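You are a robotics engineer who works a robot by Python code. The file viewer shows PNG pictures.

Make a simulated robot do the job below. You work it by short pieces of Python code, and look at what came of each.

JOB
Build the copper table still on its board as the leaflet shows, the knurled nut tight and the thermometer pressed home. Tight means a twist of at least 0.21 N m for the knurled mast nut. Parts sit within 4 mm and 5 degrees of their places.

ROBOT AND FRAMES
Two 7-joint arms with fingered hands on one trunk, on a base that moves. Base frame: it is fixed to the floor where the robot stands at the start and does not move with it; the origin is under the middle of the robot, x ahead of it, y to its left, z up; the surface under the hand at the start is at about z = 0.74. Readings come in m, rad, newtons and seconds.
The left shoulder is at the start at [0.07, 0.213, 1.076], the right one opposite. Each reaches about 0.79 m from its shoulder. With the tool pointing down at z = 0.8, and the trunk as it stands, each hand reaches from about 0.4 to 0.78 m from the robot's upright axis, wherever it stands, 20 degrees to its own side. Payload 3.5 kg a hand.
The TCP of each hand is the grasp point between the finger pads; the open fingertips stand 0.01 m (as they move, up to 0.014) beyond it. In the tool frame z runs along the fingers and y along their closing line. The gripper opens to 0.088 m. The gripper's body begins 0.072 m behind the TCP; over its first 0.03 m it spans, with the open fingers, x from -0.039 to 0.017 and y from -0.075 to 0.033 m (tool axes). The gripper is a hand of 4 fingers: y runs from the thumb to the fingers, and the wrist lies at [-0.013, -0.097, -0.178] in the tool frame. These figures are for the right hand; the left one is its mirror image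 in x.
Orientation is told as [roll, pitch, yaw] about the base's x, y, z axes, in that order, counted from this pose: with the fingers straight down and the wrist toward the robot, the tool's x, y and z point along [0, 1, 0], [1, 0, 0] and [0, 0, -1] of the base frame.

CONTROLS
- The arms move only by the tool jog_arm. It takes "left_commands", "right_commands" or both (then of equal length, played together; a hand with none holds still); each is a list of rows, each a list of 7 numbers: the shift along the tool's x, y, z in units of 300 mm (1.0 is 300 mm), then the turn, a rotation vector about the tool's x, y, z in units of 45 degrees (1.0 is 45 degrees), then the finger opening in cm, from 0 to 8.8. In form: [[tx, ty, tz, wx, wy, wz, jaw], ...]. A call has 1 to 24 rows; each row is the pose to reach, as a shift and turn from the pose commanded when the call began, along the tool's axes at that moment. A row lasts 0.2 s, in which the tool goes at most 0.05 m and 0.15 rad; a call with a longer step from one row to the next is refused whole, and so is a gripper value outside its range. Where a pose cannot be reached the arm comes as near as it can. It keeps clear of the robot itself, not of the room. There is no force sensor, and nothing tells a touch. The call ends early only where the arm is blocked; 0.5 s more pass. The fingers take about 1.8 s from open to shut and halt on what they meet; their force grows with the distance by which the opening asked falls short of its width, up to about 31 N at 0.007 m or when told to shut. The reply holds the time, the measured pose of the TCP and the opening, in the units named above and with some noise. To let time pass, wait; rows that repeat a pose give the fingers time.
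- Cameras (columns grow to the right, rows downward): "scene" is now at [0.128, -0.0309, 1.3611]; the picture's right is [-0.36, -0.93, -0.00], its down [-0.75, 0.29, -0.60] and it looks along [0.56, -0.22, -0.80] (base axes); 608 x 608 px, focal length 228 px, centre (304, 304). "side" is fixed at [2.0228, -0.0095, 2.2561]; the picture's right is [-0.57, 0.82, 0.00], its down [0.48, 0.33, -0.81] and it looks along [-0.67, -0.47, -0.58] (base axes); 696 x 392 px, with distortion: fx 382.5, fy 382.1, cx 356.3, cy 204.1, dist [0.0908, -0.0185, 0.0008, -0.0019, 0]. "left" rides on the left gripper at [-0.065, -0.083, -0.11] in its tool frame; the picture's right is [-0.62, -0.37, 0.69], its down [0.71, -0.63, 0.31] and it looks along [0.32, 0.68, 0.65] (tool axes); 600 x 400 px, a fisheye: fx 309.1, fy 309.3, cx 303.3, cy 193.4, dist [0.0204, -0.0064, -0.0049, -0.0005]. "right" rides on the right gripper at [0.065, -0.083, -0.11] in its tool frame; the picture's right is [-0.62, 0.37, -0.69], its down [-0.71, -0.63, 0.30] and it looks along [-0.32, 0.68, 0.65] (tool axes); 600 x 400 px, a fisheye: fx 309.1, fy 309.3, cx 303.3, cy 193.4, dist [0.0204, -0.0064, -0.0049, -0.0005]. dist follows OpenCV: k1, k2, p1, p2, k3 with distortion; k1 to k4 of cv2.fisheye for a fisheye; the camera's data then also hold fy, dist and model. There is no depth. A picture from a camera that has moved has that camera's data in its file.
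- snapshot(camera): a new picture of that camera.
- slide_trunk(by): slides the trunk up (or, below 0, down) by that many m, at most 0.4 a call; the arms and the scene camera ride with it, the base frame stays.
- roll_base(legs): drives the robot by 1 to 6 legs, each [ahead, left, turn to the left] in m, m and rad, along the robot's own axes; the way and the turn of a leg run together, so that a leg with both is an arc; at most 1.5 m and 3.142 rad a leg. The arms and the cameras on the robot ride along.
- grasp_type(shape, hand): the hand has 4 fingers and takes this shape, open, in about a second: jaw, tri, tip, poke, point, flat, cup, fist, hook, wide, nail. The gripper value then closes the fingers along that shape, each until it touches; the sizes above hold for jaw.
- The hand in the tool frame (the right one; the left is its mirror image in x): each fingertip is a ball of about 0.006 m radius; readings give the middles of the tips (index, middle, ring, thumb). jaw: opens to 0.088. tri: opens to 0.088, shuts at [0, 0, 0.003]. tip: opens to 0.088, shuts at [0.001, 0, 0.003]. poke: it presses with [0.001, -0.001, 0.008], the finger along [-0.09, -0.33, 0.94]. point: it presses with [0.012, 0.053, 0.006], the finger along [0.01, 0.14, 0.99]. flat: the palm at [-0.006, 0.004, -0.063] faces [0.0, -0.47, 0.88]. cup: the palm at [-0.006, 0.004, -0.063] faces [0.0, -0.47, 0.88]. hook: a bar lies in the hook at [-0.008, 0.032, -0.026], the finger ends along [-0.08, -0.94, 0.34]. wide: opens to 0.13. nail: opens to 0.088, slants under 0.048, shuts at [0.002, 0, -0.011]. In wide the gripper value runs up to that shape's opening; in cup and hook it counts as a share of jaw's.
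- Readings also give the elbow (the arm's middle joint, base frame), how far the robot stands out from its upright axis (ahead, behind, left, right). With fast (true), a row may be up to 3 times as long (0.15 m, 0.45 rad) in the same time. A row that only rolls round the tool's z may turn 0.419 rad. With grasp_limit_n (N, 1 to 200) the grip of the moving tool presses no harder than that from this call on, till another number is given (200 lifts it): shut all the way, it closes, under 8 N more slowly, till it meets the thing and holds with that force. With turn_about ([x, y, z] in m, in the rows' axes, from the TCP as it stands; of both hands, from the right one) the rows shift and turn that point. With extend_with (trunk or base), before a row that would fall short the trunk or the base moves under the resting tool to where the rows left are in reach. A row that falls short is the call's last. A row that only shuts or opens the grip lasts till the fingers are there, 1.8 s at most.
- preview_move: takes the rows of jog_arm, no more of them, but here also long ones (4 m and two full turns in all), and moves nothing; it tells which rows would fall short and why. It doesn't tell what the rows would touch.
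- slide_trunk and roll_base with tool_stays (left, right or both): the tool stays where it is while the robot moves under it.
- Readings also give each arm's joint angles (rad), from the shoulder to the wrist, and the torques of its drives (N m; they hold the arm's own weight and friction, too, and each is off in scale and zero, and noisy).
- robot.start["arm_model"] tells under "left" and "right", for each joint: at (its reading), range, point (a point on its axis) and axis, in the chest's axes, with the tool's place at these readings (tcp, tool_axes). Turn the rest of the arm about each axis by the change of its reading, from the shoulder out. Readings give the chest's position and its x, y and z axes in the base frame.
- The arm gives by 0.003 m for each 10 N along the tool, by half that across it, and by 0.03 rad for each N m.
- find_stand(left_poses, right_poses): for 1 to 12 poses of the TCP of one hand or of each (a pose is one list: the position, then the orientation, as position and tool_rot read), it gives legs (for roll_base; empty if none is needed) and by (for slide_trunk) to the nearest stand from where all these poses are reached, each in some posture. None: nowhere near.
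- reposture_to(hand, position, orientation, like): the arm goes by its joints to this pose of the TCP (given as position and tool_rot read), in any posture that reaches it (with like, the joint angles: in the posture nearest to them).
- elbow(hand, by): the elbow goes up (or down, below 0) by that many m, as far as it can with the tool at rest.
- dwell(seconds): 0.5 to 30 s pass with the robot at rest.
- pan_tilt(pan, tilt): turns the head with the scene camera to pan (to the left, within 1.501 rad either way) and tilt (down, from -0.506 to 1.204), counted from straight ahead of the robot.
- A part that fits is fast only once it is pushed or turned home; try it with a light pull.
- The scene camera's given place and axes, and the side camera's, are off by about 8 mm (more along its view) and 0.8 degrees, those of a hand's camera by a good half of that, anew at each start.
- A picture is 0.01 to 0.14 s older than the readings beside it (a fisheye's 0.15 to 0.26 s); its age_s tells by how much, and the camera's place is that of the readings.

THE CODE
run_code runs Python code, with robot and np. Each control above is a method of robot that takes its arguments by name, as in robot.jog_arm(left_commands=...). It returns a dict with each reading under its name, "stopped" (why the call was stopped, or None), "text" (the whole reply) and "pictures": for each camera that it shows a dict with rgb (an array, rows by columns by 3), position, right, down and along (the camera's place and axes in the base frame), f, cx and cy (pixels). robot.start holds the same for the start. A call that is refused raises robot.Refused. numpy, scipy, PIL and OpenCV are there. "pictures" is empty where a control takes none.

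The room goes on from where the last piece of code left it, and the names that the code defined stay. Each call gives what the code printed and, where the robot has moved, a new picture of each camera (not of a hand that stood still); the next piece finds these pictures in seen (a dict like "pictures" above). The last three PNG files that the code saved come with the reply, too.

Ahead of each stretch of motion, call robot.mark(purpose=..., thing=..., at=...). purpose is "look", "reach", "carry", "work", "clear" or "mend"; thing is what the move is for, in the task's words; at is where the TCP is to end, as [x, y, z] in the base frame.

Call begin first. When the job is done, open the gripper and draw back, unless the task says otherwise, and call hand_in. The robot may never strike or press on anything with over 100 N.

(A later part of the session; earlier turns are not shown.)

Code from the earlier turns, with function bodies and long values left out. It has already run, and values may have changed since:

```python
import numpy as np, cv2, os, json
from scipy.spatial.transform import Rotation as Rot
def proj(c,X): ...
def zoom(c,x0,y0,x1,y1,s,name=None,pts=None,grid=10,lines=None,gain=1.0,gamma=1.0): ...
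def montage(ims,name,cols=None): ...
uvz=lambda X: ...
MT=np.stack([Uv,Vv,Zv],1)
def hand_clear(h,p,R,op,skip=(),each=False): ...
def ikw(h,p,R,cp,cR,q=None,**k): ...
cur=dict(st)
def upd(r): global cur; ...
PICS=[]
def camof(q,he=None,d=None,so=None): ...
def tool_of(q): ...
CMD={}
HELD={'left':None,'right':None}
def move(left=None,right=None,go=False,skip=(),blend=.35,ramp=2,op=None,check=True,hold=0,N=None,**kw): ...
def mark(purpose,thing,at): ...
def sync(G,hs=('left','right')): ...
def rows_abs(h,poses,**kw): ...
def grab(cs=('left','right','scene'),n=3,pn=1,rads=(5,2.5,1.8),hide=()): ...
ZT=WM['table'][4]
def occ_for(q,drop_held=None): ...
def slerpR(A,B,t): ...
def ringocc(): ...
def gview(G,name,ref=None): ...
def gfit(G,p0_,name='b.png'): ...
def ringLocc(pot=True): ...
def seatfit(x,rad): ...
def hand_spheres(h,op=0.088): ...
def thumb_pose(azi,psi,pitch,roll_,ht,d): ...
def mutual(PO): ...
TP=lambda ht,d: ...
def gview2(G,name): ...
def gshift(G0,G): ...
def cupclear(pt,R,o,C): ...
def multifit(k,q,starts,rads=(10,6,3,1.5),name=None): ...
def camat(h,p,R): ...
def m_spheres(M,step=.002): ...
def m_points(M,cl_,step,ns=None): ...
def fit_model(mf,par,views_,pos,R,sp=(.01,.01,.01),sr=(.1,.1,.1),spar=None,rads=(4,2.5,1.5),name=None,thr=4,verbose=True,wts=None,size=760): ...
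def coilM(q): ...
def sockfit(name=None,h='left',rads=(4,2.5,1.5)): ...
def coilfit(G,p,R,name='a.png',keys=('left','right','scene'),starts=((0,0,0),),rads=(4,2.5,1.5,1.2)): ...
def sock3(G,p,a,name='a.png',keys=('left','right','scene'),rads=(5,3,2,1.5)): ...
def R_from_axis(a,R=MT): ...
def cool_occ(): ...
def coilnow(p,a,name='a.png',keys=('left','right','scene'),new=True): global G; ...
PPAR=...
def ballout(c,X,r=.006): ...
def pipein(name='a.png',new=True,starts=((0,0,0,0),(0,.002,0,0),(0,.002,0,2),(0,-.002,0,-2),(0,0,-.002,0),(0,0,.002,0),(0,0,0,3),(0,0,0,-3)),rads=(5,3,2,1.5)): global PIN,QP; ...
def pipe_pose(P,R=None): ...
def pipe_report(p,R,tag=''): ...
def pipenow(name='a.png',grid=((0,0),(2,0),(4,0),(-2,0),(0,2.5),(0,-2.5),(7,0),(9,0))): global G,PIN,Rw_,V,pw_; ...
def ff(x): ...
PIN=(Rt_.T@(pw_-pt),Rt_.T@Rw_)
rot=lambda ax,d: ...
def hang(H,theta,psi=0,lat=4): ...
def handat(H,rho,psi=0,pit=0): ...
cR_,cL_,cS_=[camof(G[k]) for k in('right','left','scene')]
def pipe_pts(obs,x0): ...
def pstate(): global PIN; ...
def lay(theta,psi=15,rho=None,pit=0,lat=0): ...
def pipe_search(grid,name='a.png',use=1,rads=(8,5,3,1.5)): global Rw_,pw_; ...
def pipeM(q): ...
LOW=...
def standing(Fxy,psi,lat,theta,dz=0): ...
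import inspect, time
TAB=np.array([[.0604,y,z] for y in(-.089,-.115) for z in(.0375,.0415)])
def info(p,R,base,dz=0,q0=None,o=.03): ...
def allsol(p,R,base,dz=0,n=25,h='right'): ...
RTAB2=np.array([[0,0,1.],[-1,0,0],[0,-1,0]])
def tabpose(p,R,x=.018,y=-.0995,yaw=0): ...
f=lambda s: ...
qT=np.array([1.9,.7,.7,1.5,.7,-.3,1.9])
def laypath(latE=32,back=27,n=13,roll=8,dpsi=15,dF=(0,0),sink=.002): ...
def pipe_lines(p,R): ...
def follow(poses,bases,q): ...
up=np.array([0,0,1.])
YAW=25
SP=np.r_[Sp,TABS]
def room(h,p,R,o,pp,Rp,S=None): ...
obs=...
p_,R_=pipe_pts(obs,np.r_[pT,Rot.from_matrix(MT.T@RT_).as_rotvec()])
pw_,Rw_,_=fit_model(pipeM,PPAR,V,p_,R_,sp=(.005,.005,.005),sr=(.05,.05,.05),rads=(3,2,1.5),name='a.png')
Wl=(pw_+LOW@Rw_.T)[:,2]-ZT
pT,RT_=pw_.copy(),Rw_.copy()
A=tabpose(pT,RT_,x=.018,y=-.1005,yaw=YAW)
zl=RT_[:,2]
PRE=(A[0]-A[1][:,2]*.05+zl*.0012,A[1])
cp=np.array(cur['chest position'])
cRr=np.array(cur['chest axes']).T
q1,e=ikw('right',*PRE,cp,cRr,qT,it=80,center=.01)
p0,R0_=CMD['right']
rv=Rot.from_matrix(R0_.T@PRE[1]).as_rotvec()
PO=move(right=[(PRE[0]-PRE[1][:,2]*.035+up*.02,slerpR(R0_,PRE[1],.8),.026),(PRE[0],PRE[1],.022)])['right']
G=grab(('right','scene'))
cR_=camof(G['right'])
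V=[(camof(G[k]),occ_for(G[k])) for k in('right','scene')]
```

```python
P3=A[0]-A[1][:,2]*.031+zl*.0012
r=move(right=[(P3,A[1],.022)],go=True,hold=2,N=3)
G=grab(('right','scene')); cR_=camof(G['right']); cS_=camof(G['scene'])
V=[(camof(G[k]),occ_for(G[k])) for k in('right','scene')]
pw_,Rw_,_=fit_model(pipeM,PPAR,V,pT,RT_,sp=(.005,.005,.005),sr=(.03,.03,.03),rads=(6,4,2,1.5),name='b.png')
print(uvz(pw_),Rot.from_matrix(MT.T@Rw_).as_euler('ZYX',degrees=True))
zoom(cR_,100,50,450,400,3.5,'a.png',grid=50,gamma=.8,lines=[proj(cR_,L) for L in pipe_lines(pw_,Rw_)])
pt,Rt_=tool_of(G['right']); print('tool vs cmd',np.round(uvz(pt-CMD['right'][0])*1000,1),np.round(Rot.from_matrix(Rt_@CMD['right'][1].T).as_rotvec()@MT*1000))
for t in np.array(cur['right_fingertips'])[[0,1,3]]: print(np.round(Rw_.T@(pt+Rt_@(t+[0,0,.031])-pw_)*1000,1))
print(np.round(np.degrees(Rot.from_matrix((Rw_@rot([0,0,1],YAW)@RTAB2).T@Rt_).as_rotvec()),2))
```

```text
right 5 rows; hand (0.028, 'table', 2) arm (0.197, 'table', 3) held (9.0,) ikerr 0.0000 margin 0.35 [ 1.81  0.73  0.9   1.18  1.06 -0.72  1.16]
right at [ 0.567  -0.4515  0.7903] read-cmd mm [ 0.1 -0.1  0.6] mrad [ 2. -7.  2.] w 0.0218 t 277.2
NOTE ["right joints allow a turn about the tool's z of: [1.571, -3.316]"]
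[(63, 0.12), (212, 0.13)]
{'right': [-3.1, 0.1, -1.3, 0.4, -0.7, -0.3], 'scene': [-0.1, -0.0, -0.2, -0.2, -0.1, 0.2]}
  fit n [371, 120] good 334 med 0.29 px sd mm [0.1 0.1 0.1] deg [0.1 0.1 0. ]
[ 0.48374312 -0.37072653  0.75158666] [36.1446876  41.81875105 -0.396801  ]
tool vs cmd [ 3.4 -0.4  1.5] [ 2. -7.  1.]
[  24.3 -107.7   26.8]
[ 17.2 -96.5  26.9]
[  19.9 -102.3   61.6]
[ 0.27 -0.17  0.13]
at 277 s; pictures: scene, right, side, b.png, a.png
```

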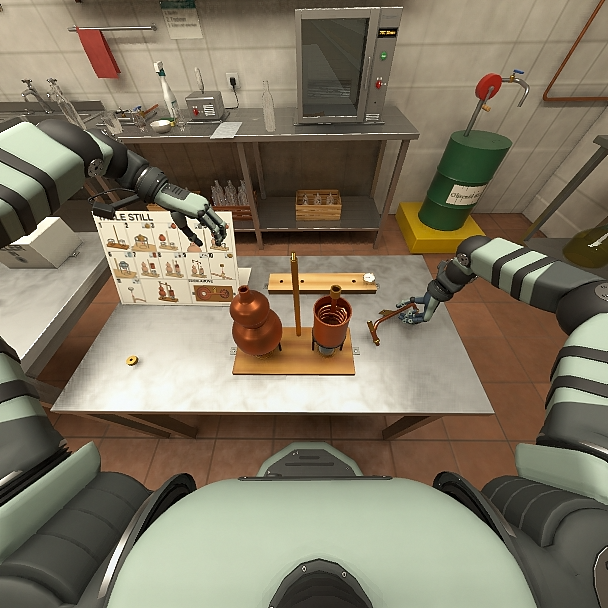

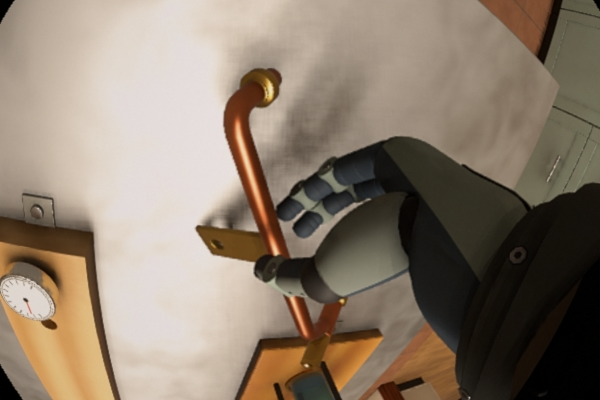

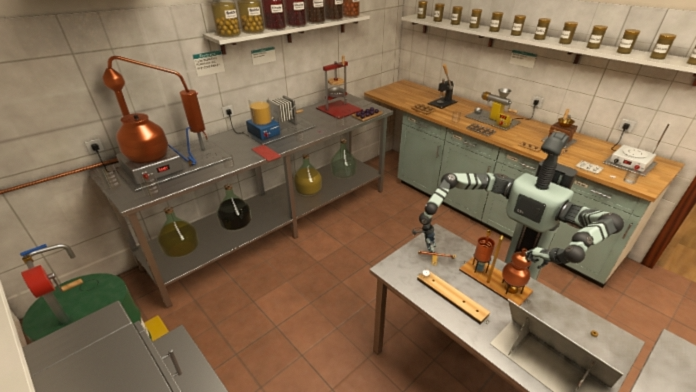

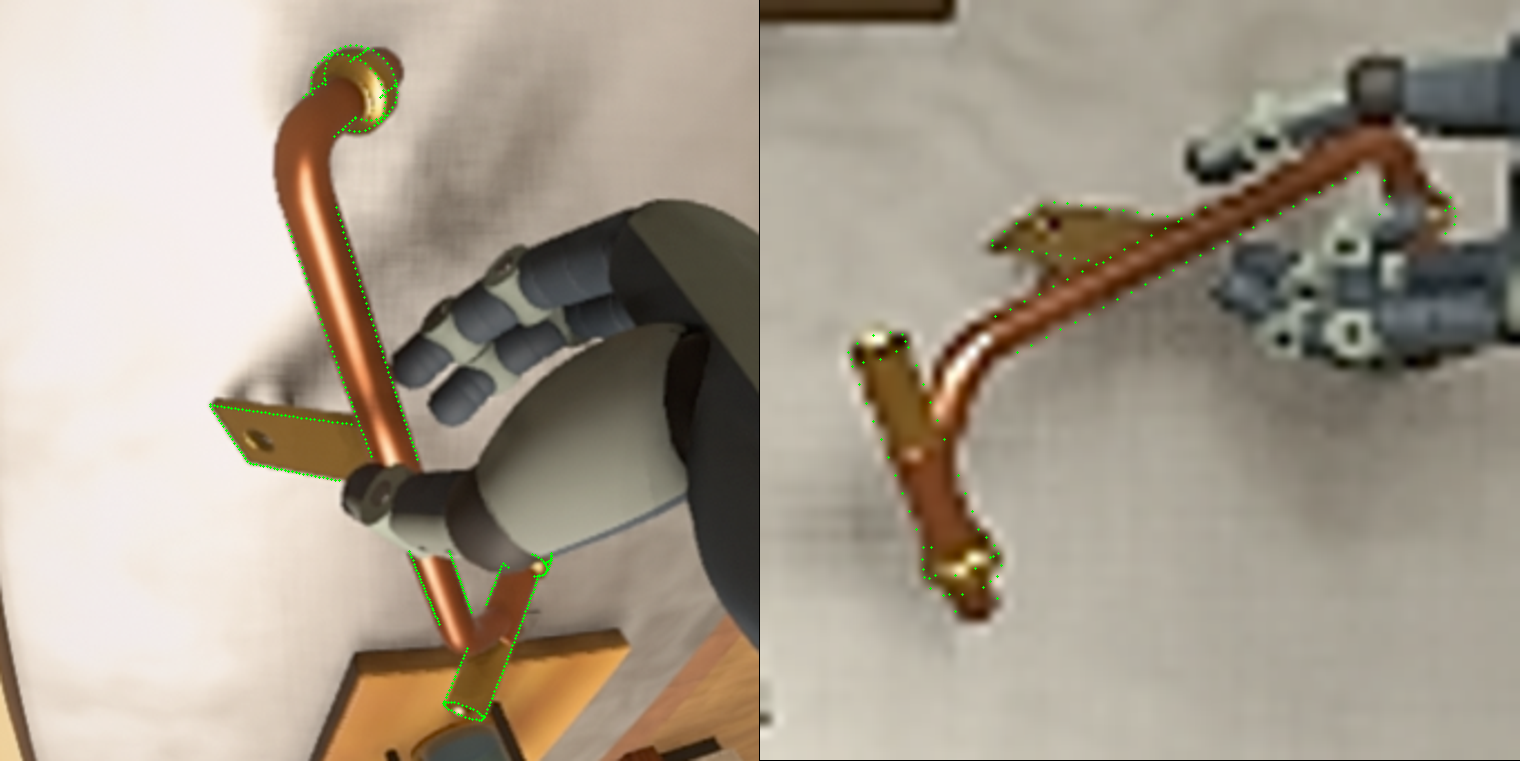

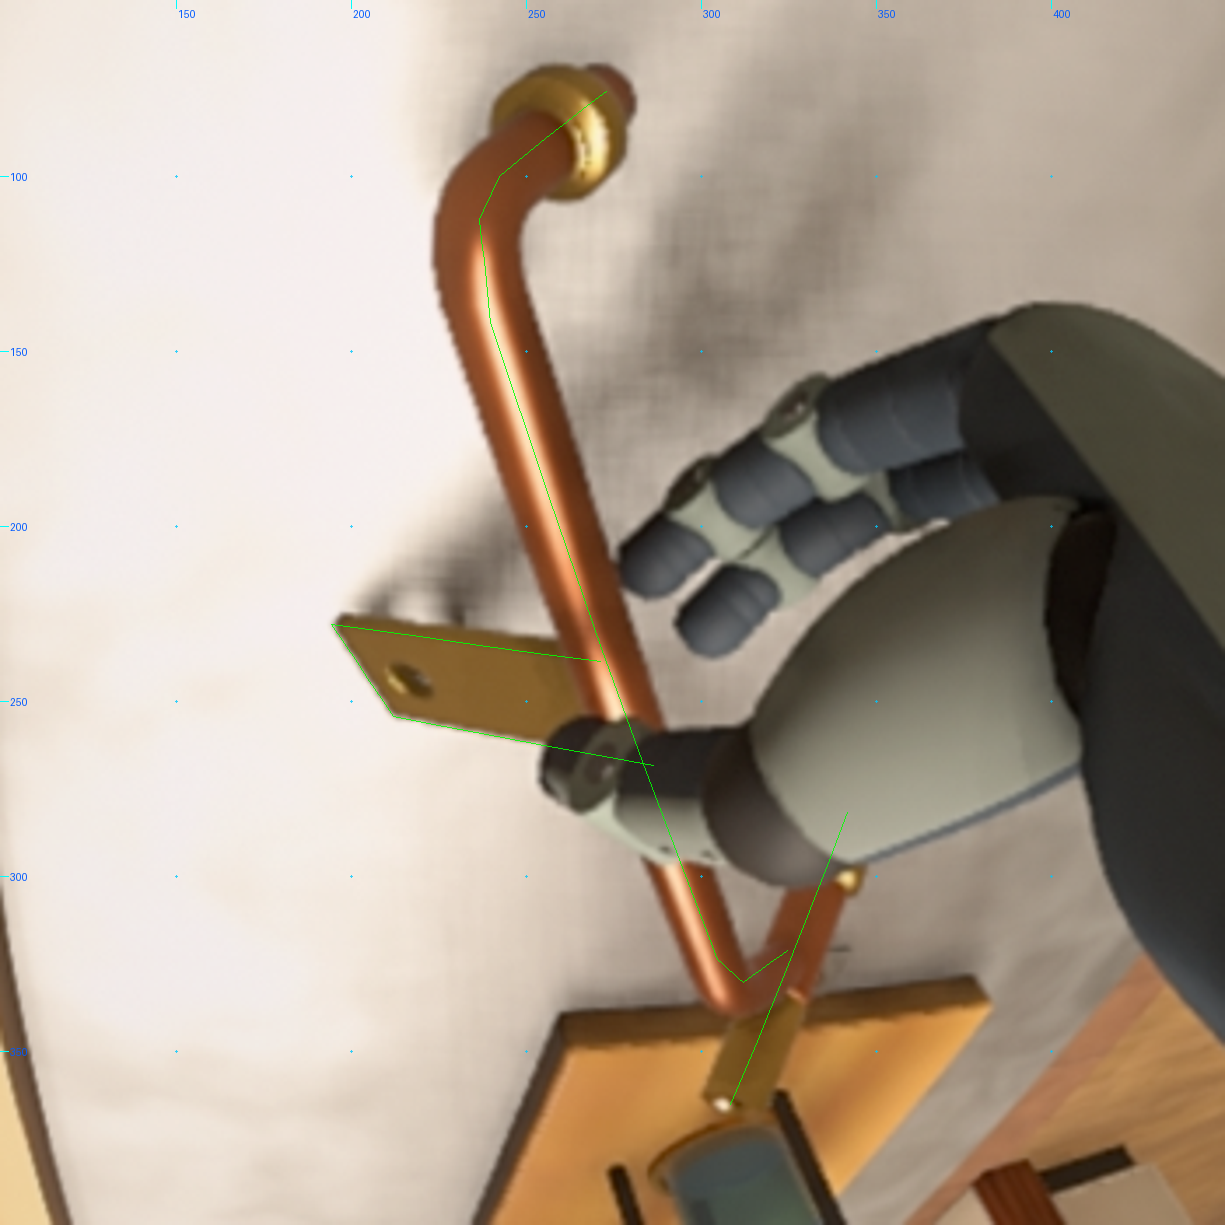

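```python
T_=np.array(cur['right_fingertips'])[[0,1,3]]
def ballring(c,X,r):
    d=X-c['position']; d/=np.linalg.norm(d); a=np.cross(d,[0,0,1.]); a/=np.linalg.norm(a); b=np.cross(d,a); t=np.linspace(0,2*np.pi,25)
    return proj(c,X+r*(np.cos(t)[:,None]*a+np.sin(t)[:,None]*b))
ims=[]
for (p,R) in((pt,Rt_),CMD['right']):
    ims.append(zoom(cS_,388,293,432,333,17,grid=0,gamma=.8,lines=[ballring(cS_,p+R@t,r_) for t,r_ in zip(T_,(.0055,.0055,.007))]))
montage(ims,'a.png')
zoom(cR_,240,180,340,290,10,'b.png',grid=0,gamma=.7,lines=[ballring(cR_,pt+Rt_@t,r_) for t,r_ in zip(T_,(.0055,.0055,.007))])
```

```text
at 277 s; pictures: a.png, b.png
```

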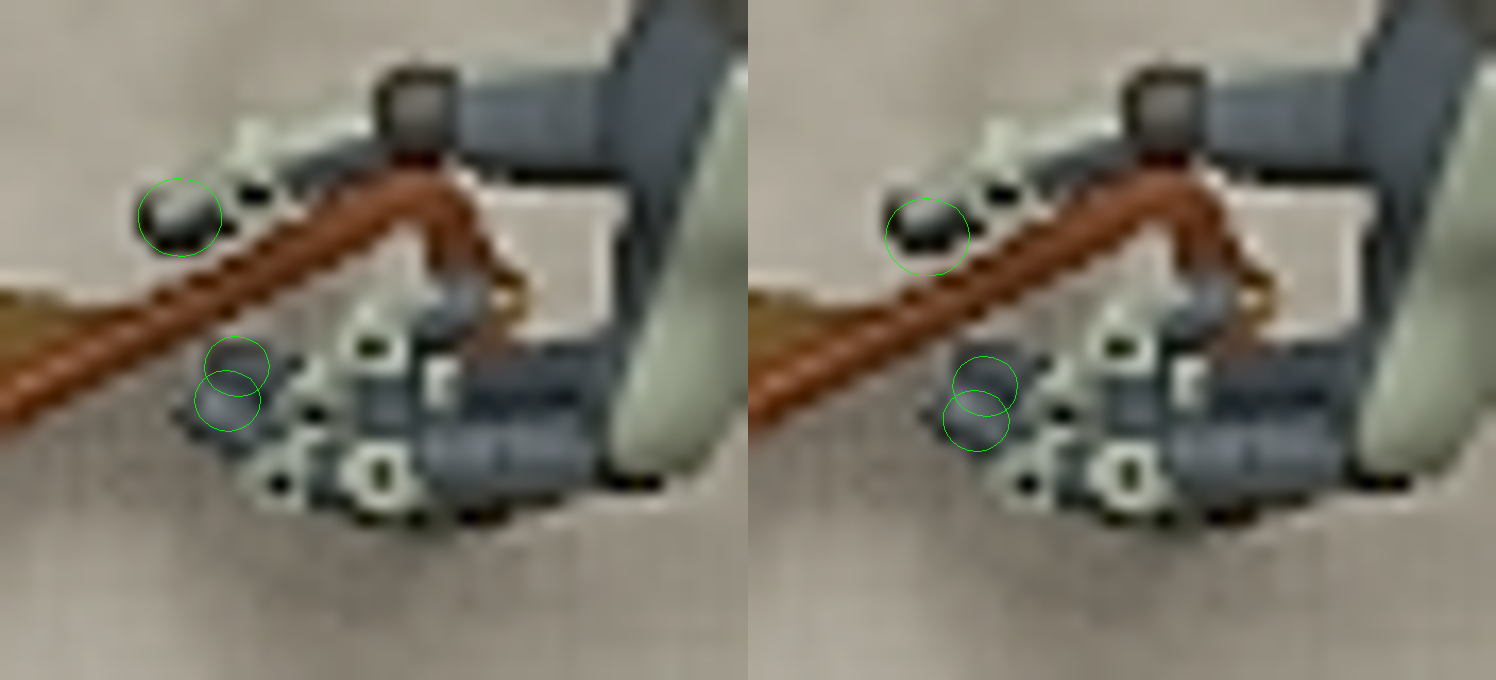

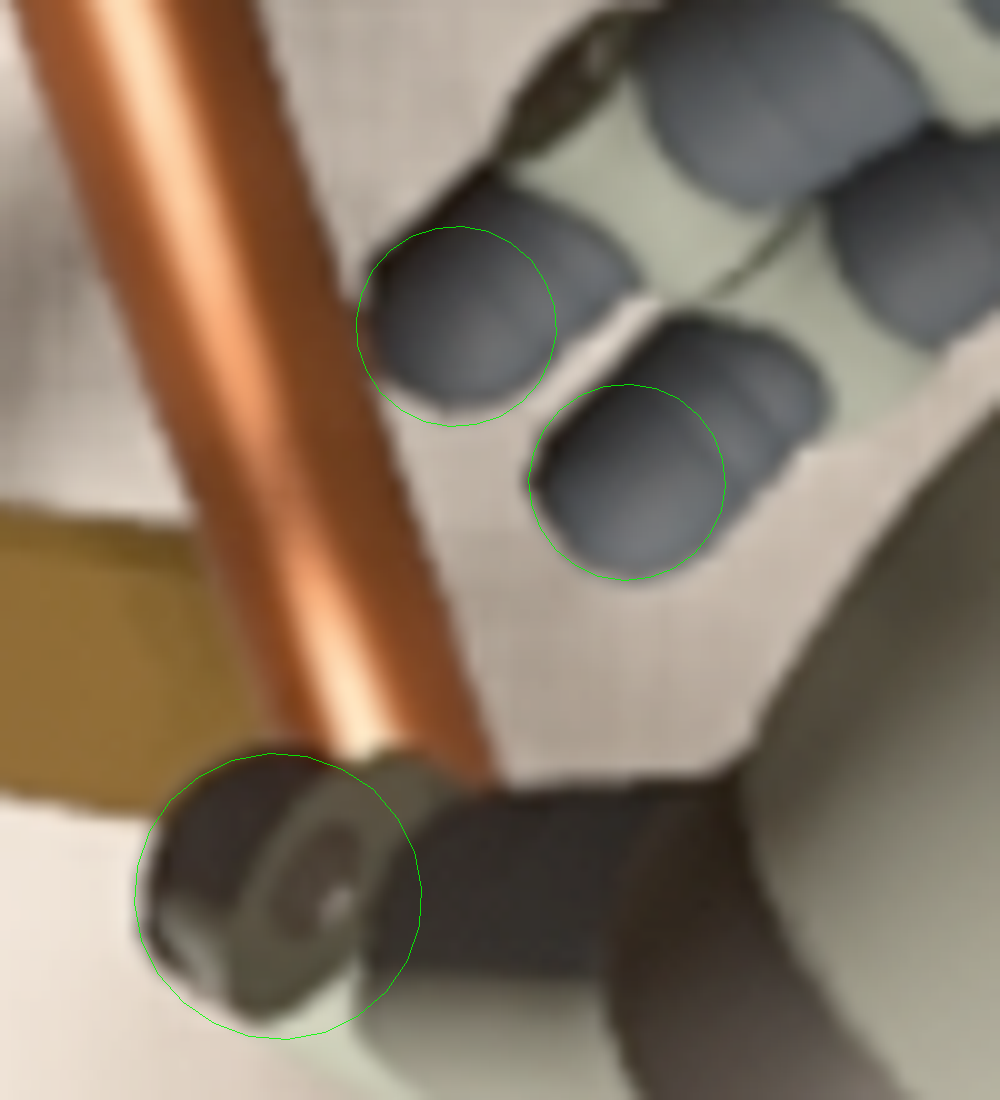

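```python
sync(G,('right',)); pT,RT_=pw_.copy(),Rw_.copy(); zl=RT_[:,2]
A=tabpose(pT,RT_,x=.0182,y=-.1007,yaw=YAW); az=A[1][:,2]
PO=[(A[0]-az*d+zl*l,A[1],o) for d,l,o in((.027,.0022,.022),(.019,.0012,.022),(.010,.0012,.022),(.003,.0008,.022),(0,0,.018))]
for w in PO: print(room('right',*w,pT,RT_),np.round(hand_clear('right',*w)[0]*1000,1))
mark('mend','pipe',A[0])
r=rows_abs('right',PO+[(A[0],A[1],0.)]*3,grasp_limit_n=22)
print(cur['right_fingertips'],cur['right_gripper_width'])
G=grab(('right','scene')); cR_=camof(G['right']); cS_=camof(G['scene'])
V=[(camof(G[k]),occ_for(G[k])) for k in('right','scene')]
pw_,Rw_,_=fit_model(pipeM,PPAR,V,pT,RT_,sp=(.005,.005,.005),sr=(.03,.03,.03),rads=(6,4,2,1.5),name='b.png')
print(uvz(pw_),Rot.from_matrix(MT.T@Rw_).as_euler('ZYX',degrees=True))
def tabstate():
    global PIN
    pt,Rt_=tool_of(G['right']); PIN=(Rt_.T@(pw_-pt),Rt_.T@Rw_)
    print('tool vs cmd',np.round(uvz(pt-CMD['right'][0])*1000,1),np.round(Rot.from_matrix(Rt_@CMD['right'][1].T).as_rotvec()@MT*1000))
    print('tips in pipe frame',[np.round(Rw_.T@(pt+Rt_@t-pw_)*1000,1).tolist() for t in np.array(cur['right_fingertips'])[[0,1,3]]])
    print('pipe turned in hand about its x,y,z',np.round(np.degrees(Rot.from_matrix((rot([0,0,1],YAW)@RTAB2)@PIN[1]).as_rotvec()),2))
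tabstate()
```

```text
sync right [ 3.4 -0.4  1.5] [ 2. -7.  1.]
(np.float64(4.3), 10, [0.0, -118.0, 40.0]) 26.7
(np.float64(4.9), 43, [0.0, -106.0, 42.0]) 21.1
(np.float64(6.8), 43, [0.0, -102.0, 42.0]) 15.6
(np.float64(8.2), 10, [18.0, -107.0, 40.0]) 11.1
(np.float64(6.8), 43, [18.0, -100.0, 40.0]) 10.1
right at [ 0.575  -0.4295  0.7706] read-cmd [-2.  -0.2 -1.7] [-3.  2. -0.] w 0.0007 tq [16.23, -1.48, 5.15, -1.98, -0.28, -0.23, 0.03] t 280.4
[[0.006, 0.0048, 0.0034], [-0.0095, 0.0035, 0.0017], [-0.0208, -0.0063, -0.0519], [-0.0009, -0.0069, 0.002]] 0.0007
[(39, 0.09), (211, 0.13)]
{'right': [-2.0, 0.8, -0.7, 0.7, -0.6, -0.4], 'scene': [-0.1, -0.0, -0.2, -0.2, -0.1, 0.2]}
  fit n [382, 91] good 299 med 0.33 px sd mm [0.1 0.1 0.1] deg [0.1 0.1 0. ]
[ 0.48282674 -0.36960141  0.75217192] [37.28181803 39.83893486  2.65432766]
tool vs cmd [ 0.2 -0.4  0.1] [-5.  2.  0.]
tips in pipe frame [[21.9, -106.4, 37.9], [14.0, -92.9, 38.9], [18.2, -100.2, 49.4]]
pipe turned in hand about its x,y,z [ 2.43 -2.21  0.98]
at 280 s; pictures: scene, right, side, b.png
```

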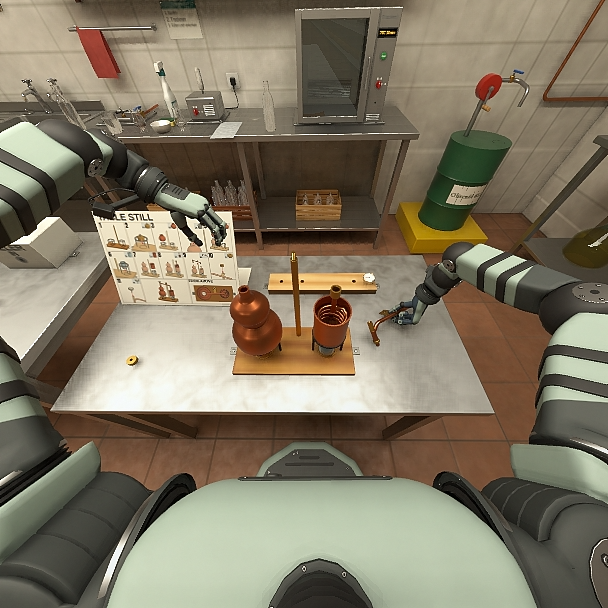

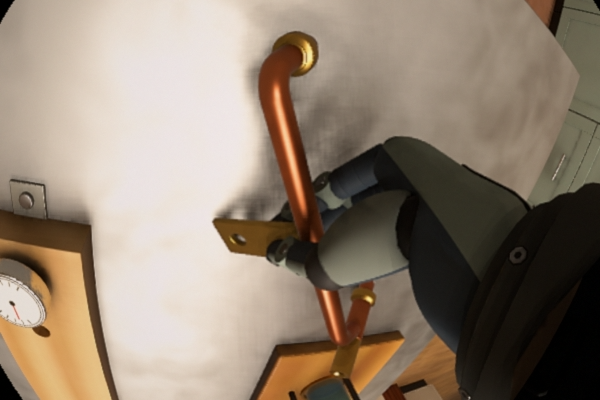

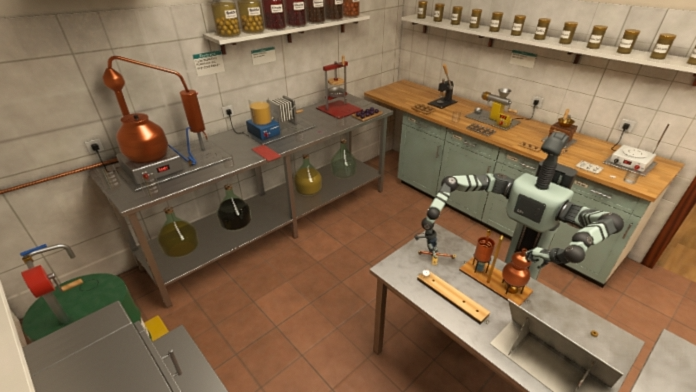

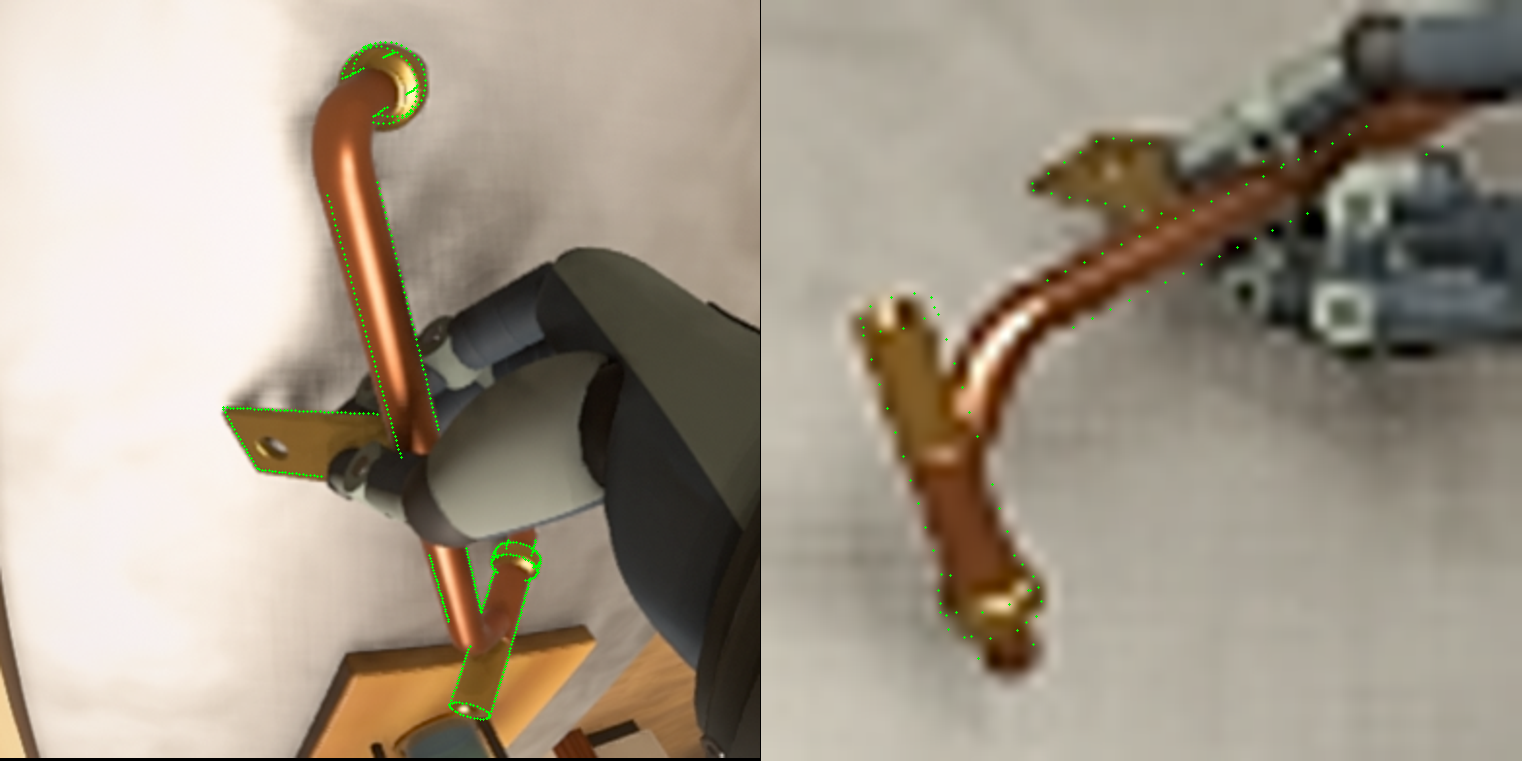

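```python
zoom(cR_,200,170,370,300,8,'a.png',grid=0,gamma=.55)
def refit(p0,R0,V,name='b.png',ds=((0,0,0),(2.5,0,0),(-2.5,0,0),(0,3,0),(0,-3,0),(0,0,2),(0,0,-2)),piv=(.018,-.1,.0395),rads=(5,3,2,1.5),sh=((0,0,0),(0,0,.002),(0,0,-.002))):
    res=[]; piv=np.array(piv)
    for s in sh:
      for d in ds:
        R=R0@Rot.from_rotvec(np.radians(d)).as_matrix(); p=p0+R0@(piv+s)-R@piv
        o=fit_model(pipeM,PPAR,V,p,R,sp=(.005,.005,.005),sr=(.04,.04,.04),rads=rads,verbose=False); res.append((fit_model.score,o))
    res.sort(key=lambda x:-x[0])
    for s,o in res[:5]: print(s,np.round(uvz(o[0]),4),np.round(Rot.from_matrix(MT.T@o[1]).as_euler('ZYX',degrees=True),1))
    return fit_model(pipeM,PPAR,V,*res[0][1][:2],sp=(.005,.005,.005),sr=(.04,.04,.04),rads=(1.5,),name=name)[:2]
pw_,Rw_=refit(pT,RT_,V); tabstate()
Wl=(pw_+LOW@Rw_.T)[:,2]-ZT; print('low left',Wl[LOW[:,1]>-.05].min(),'right',Wl[LOW[:,1]<-.15].min(),'tab',(pw_+TAB@Rw_.T)[:,2].min()-ZT)
```

```text
318 [ 0.4826 -0.3701  0.7521] [36.1 41.6 -0.3]
308 [ 0.4827 -0.3705  0.7522] [36.6 41.   0.2]
306 [ 0.4827 -0.3705  0.7522] [36.6 41.   0.2]
305 [ 0.4827 -0.3705  0.7522] [36.6 41.   0.2]
303 [ 0.4827 -0.3702  0.7523] [36.2 41.4 -0.1]
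  fit n [394, 95] good 308 med 0.33 px sd mm [0.1 0.1 0.1] deg [0.1 0.1 0. ]
tool vs cmd [ 0.2 -0.4  0.1] [-5.  2.  0.]
tips in pipe frame [[22.8, -107.1, 34.9], [14.7, -93.8, 36.2], [18.7, -101.4, 46.6]]
pipe turned in hand about its x,y,z [ 0.32 -0.5   0.09]
low left -0.00020179610715209684 right 0.0002568252015574535 tab 0.00022553749754106178
at 280 s; pictures: a.png, b.png
```

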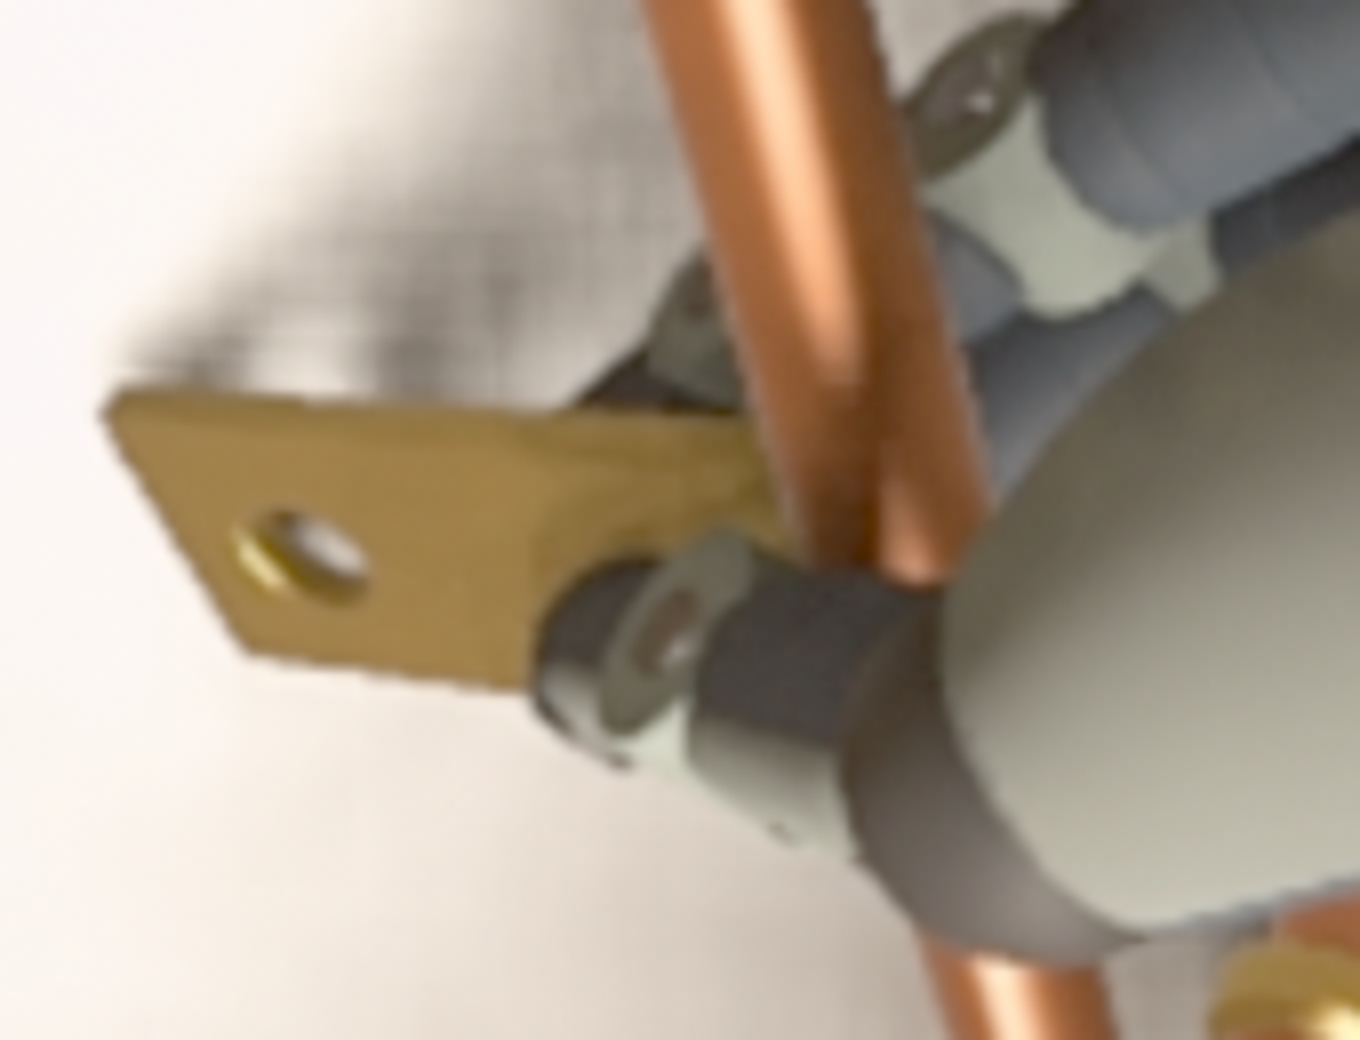

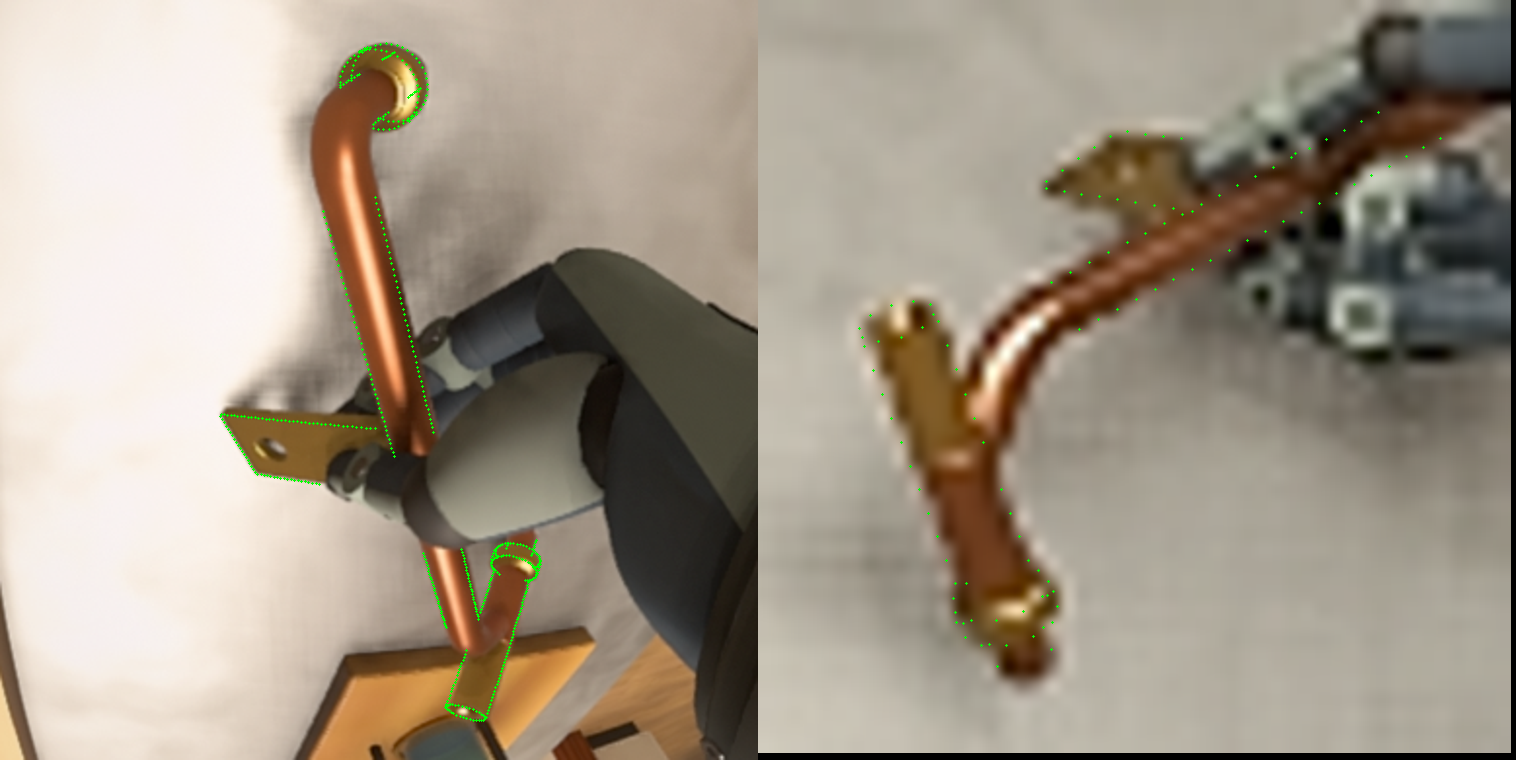

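```python
last=None
for i,q in enumerate(PICS):
    for h in('right','left'):
        if q['cam']!=h: continue
        rd=q['rd']; w=rd[h+'_gripper_width']
        if w<.02:
            T=np.array(rd[h+'_fingertips'])*1000
            print(i,h,rd['t'],rd.get(h+'_shape'),w,T[[0,1,3]].round(1).tolist(),'sep',np.round(T[:2,1]-T[3,1],1))
r=upd(robot.snapshot(camera='right')); print(r['t'],r.get('right_fingertips'))
```

```text
12 left 11.0 jaw 0.0101 [[-5.2, 10.6, 4.0], [9.6, 10.5, 2.1], [-0.2, -12.7, 3.2]] sep [23.3 23.2]
13 right 11.0 jaw 0.0092 [[5.1, 8.5, 3.9], [-9.3, 5.2, 4.6], [0.1, -16.5, 2.4]] sep [25.  21.7]
14 left 12.1 jaw 0.0009 [[-4.4, 6.0, 3.0], [8.8, 5.0, 2.7], [0.1, -5.4, 2.0]] sep [11.4 10.4]
15 right 12.1 jaw 0.0027 [[7.1, -0.4, 0.8], [-9.0, 3.2, 1.9], [1.6, 0.1, -2.9]] sep [-0.5  3.1]
19 right 24.4 jaw 0.0001 [[4.8, -4.1, 0.9], [-7.8, 2.8, 2.8], [-1.4, 0.8, -0.9]] sep [-4.9  2. ]
21 right 28.3 jaw 0.0001 [[4.8, -4.1, 0.9], [-7.8, 2.8, 2.8], [-1.4, 0.8, -0.9]] sep [-4.9  2. ]
24 left 36.6 jaw 0.0071 [[-5.0, 5.8, 2.9], [8.9, 10.1, 3.1], [0.3, -9.6, 2.3]] sep [15.4 19.7]
27 left 38.9 jaw 0.0071 [[-5.0, 5.8, 2.9], [8.7, 11.6, 2.9], [0.3, -9.6, 2.3]] sep [15.4 21.2]
29 left 40.8 jaw 0.0064 [[-4.7, 5.6, 2.6], [8.7, 11.6, 2.9], [0.3, -9.6, 2.3]] sep [15.2 21.2]
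43 right 70.7 jaw 0.0099 [[5.0, 11.1, 2.2], [-9.1, 12.3, 4.6], [-0.2, -9.4, 2.0]] sep [20.5 21.7]
46 right 72.8 jaw 0.0098 [[5.0, 11.1, 2.2], [-9.2, 11.9, 3.7], [0.8, -9.7, 2.4]] sep [20.8 21.6]
60 right 82.4 jaw 0.0165 [[5.0, 11.8, 3.0], [-8.6, 14.5, 3.4], [1.1, -10.7, 1.9]] sep [22.5 25.2]
62 right 83.9 jaw 0.0093 [[5.5, 10.5, 3.9], [-9.4, 11.4, 4.8], [0.7, -10.3, 1.6]] sep [20.8 21.7]
64 right 86.0 jaw 0.0109 [[5.1, 9.0, 3.1], [-8.7, 14.0, 3.0], [0.3, -9.4, 2.1]] sep [18.4 23.4]
66 right 87.2 jaw 0.0109 [[5.4, 6.3, 1.3], [-10.7, 12.9, 4.2], [2.8, -7.2, 1.1]] sep [13.5 20.1]
70 right 91.3 jaw 0.0079 [[4.9, 11.0, 3.5], [-9.2, 2.8, 2.2], [-0.4, -11.6, 1.6]] sep [22.6 14.4]
76 right 102.4 jaw 0.0 [[6.0, 1.1, 2.8], [-9.6, 3.3, 1.9], [-1.4, -0.2, 0.0]] sep [1.3 3.5]
80 right 118.6 tip 0.0145 [[0.7, 13.3, 4.0], [-7.7, -2.1, -49.1], [0.9, -15.2, 2.8]] sep [28.5 13.1]
83 right 120.8 tip 0.0145 [[0.7, 13.3, 4.0], [-7.7, -2.1, -49.1], [0.9, -15.2, 2.8]] sep [28.5 13.1]
85 right 121.9 tip 0.0142 [[0.7, 13.3, 3.9], [-7.7, -2.1, -49.1], [0.9, -15.2, 2.8]] sep [28.5 13.1]
133 right 185.3 wide 0.0 [[4.2, 4.6, 2.9], [-9.0, 4.0, 3.5], [1.8, -4.4, 1.1]] sep [9.  8.4]
135 right 190.1 wide 0.0 [[4.2, 4.6, 2.9], [-9.5, 5.4, 2.6], [0.4, -5.1, 1.6]] sep [ 9.7 10.5]
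138 right 191.8 wide 0.0 [[2.7, 5.2, 3.3], [-8.7, 4.2, 3.1], [-0.6, -6.2, 2.1]] sep [11.4 10.4]
144 left 205.2 tip 0.018 [[-0.7, 13.5, 3.7], [7.3, -2.4, -48.7], [-0.7, -15.2, 1.8]] sep [28.7 12.8]
147 left 205.7 tip 0.0172 [[-1.4, 11.9, 2.8], [7.3, -2.4, -48.7], [-0.7, -15.2, 1.8]] sep [27.1 12.8]
156 left 215.9 tri 0.0039 [[-7.1, 5.9, 3.4], [8.5, 3.8, 2.8], [-1.5, -9.9, 2.6]] sep [15.8 13.7]
159 left 220.2 tri 0.0038 [[-7.1, 5.9, 3.4], [8.5, 3.8, 2.8], [-0.1, -9.8, 2.0]] sep [15.7 13.6]
162 left 221.5 tri 0.0038 [[-7.1, 5.9, 3.4], [8.5, 3.8, 2.8], [-0.1, -9.8, 2.0]] sep [15.7 13.6]
165 left 223.6 tri 0.0039 [[-8.3, 4.7, 2.9], [8.5, 3.8, 2.8], [-0.1, -9.8, 2.0]] sep [14.5 13.6]
168 left 225.7 tri 0.0039 [[-8.3, 4.7, 2.9], [8.5, 3.8, 2.8], [-0.1, -9.8, 2.0]] sep [14.5 13.6]
171 left 226.6 tri 0.0031 [[-6.8, 6.2, 2.9], [8.5, 3.8, 2.8], [-0.9, -10.6, 2.0]] sep [16.8 14.4]
180 right 239.0 tri 0.0102 [[6.6, 10.3, 2.4], [-7.8, 11.2, 2.8], [0.3, -9.8, 3.0]] sep [20.1 21. ]
181 right 240.5 tri 0.0101 [[6.6, 10.3, 2.4], [-7.8, 11.2, 2.8], [0.3, -9.8, 3.0]] sep [20.1 21. ]
183 right 241.6 tri 0.0106 [[6.6, 10.3, 2.4], [-7.0, 9.9, 3.2], [0.3, -9.8, 3.0]] sep [20.1 19.7]
186 right 246.4 tri 0.0109 [[8.6, 8.8, 3.0], [-6.0, 10.3, 1.7], [0.4, -10.0, 1.5]] sep [18.8 20.3]
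189 right 248.6 tri 0.0052 [[6.7, 6.0, 2.4], [-8.4, 2.6, 0.3], [0.3, 0.3, -0.7]] sep [5.7 2.3]
192 right 252.3 tri 0.0001 [[2.3, 6.7, 3.8], [-8.0, 0.5, -0.2], [0.0, 2.3, 0.0]] sep [ 4.4 -1.8]
194 right 258.0 tri 0.0002 [[6.3, 2.6, 2.1], [-8.1, -4.5, -1.7], [1.1, 5.7, -1.8]] sep [ -3.1 -10.2]
196 right 262.3 tri 0.0002 [[6.3, 2.6, 2.1], [-8.8, -5.7, -1.4], [0.0, 5.1, -0.9]] sep [ -2.5 -10.8]
198 right 264.6 tri 0.0002 [[7.4, 0.0, 1.9], [-7.5, -5.6, -1.5], [-0.1, 7.8, -2.4]] sep [ -7.8 -13.4]
200 right 264.6 tri 0.0002 [[7.4, 0.0, 1.9], [-7.5, -5.6, -1.5], [-0.1, 7.8, -2.4]] sep [ -7.8 -13.4]
203 right 267.9 tri 0.0002 [[8.1, 2.7, 3.5], [-8.4, -5.9, -2.8], [-0.3, 6.3, -1.4]] sep [ -3.6 -12.2]
211 right 280.4 tri 0.0007 [[6.0, 4.8, 3.4], [-9.5, 3.5, 1.7], [-0.9, -6.9, 2.0]] sep [11.7 10.4]
Traceback (most recent call last):
  File "code272", line 10, in <module>
    r=upd(robot.snapshot(camera='right')); print(r['t'],r.get('right_fingertips'))
                                                 ~^^^^^
KeyError: 't'
at 280 s; pictures: none, as the robot has not moved
```

```python
print(cur['t'],cur['right_fingertips'])
sync(G,('right',)); PIN0=PIN
def setheld():
    HELD['right']=np.c_[PIN[0]+SP[:,:3]@PIN[1].T,SP[:,3]]
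setheld()
ph,Rh=CMD['right']; ay=Rw_[:,1]
W=[(ph+up*.012,Rh,0.,.06),(ph+up*.034,rot(ay,-14)@Rh,0.,.08)]
mark('mend','pipe',W[-1][0])
r=move(right=W,go=True,hold=2,N=6)
print(cur['right_fingertips'],cur['right_gripper_width'])
def look_pipe(cams=('right','scene'),**kw):
    global G,V,pw_,Rw_,cR_,cS_,cL_
    G=grab(cams); cR_=camof(G['right']); V=[(camof(G[k]),occ_for(G[k])) for k in cams]
    if 'scene' in G: cS_=camof(G['scene'])
    if 'left' in G: cL_=camof(G['left'])
    pt,Rt_=tool_of(G['right']); pw_,Rw_=refit(pt+Rt_@PIN[0],Rt_@PIN[1],V,**kw); tabstate(); setheld()
look_pipe(sh=((0,0,0),),ds=((0,0,0),(-2,0,0),(-4,0,0),(-7,0,0),(2,0,0),(0,3,0),(0,-3,0),(-4,-3,0),(0,0,2),(0,0,-2)))
```

```text
280.4 [[0.006, 0.0048, 0.0034], [-0.0095, 0.0035, 0.0017], [-0.0208, -0.0063, -0.0519], [-0.0009, -0.0069, 0.002]]
sync right [ 0.2 -0.4  0.1] [-5.  2.  0.]
right 8 rows; hand (0.018, 'table', 0) arm (0.182, 'table', 0) held (0.004, 'table', 0) ikerr 0.0000 margin 0.40 [ 1.76  0.93  1.08  1.39  0.89 -0.56  1.19]
right at [ 0.5752 -0.4299  0.8047] read-cmd mm [-3.3  0.7 -0.7] mrad [ 3.  8. -2.] w 0.0 t 282.2
NOTE ["right joints allow a turn about the tool's z of: [2.967, -3.142]"]
[[0.007, 0.0031, 0.0031], [-0.0074, 0.0055, 0.0031], [-0.0212, -0.0042, -0.0547], [-0.002, -0.0062, 0.0009]] 0.0
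[(128, 0.11), (211, 0.14)]
{'right': [-2.1, -0.2, -0.9, -0.1, 0.0, -0.7], 'scene': [-0.0, -0.1, -0.2, -0.2, -0.1, 0.3]}
149 [ 0.4906 -0.3676  0.7741] [36.4 24.4 -1.8]
134 [ 0.4844 -0.3691  0.7848] [40.2 30.   3.8]
128 [ 0.4851 -0.3746  0.7637] [36.5 26.4 -7.6]
126 [ 0.4915 -0.3623  0.7725] [34.8 21.6 -0.6]
114 [ 0.4919 -0.3621  0.776 ] [34.8 20.5  0.7]
  fit n [221, 66] good 159 med 0.42 px sd mm [0.1 0.1 0.2] deg [0.1 0.1 0.1]
tool vs cmd [-0.7  0.1 -0.4] [4. 8. 0.]
tips in pipe frame [[20.9, -106.0, 33.1], [14.6, -92.9, 31.6], [15.8, -99.1, 43.1]]
pipe turned in hand about its x,y,z [-1.99 -4.21 -0.23]
at 282 s; pictures: scene, right, side, b.png
```

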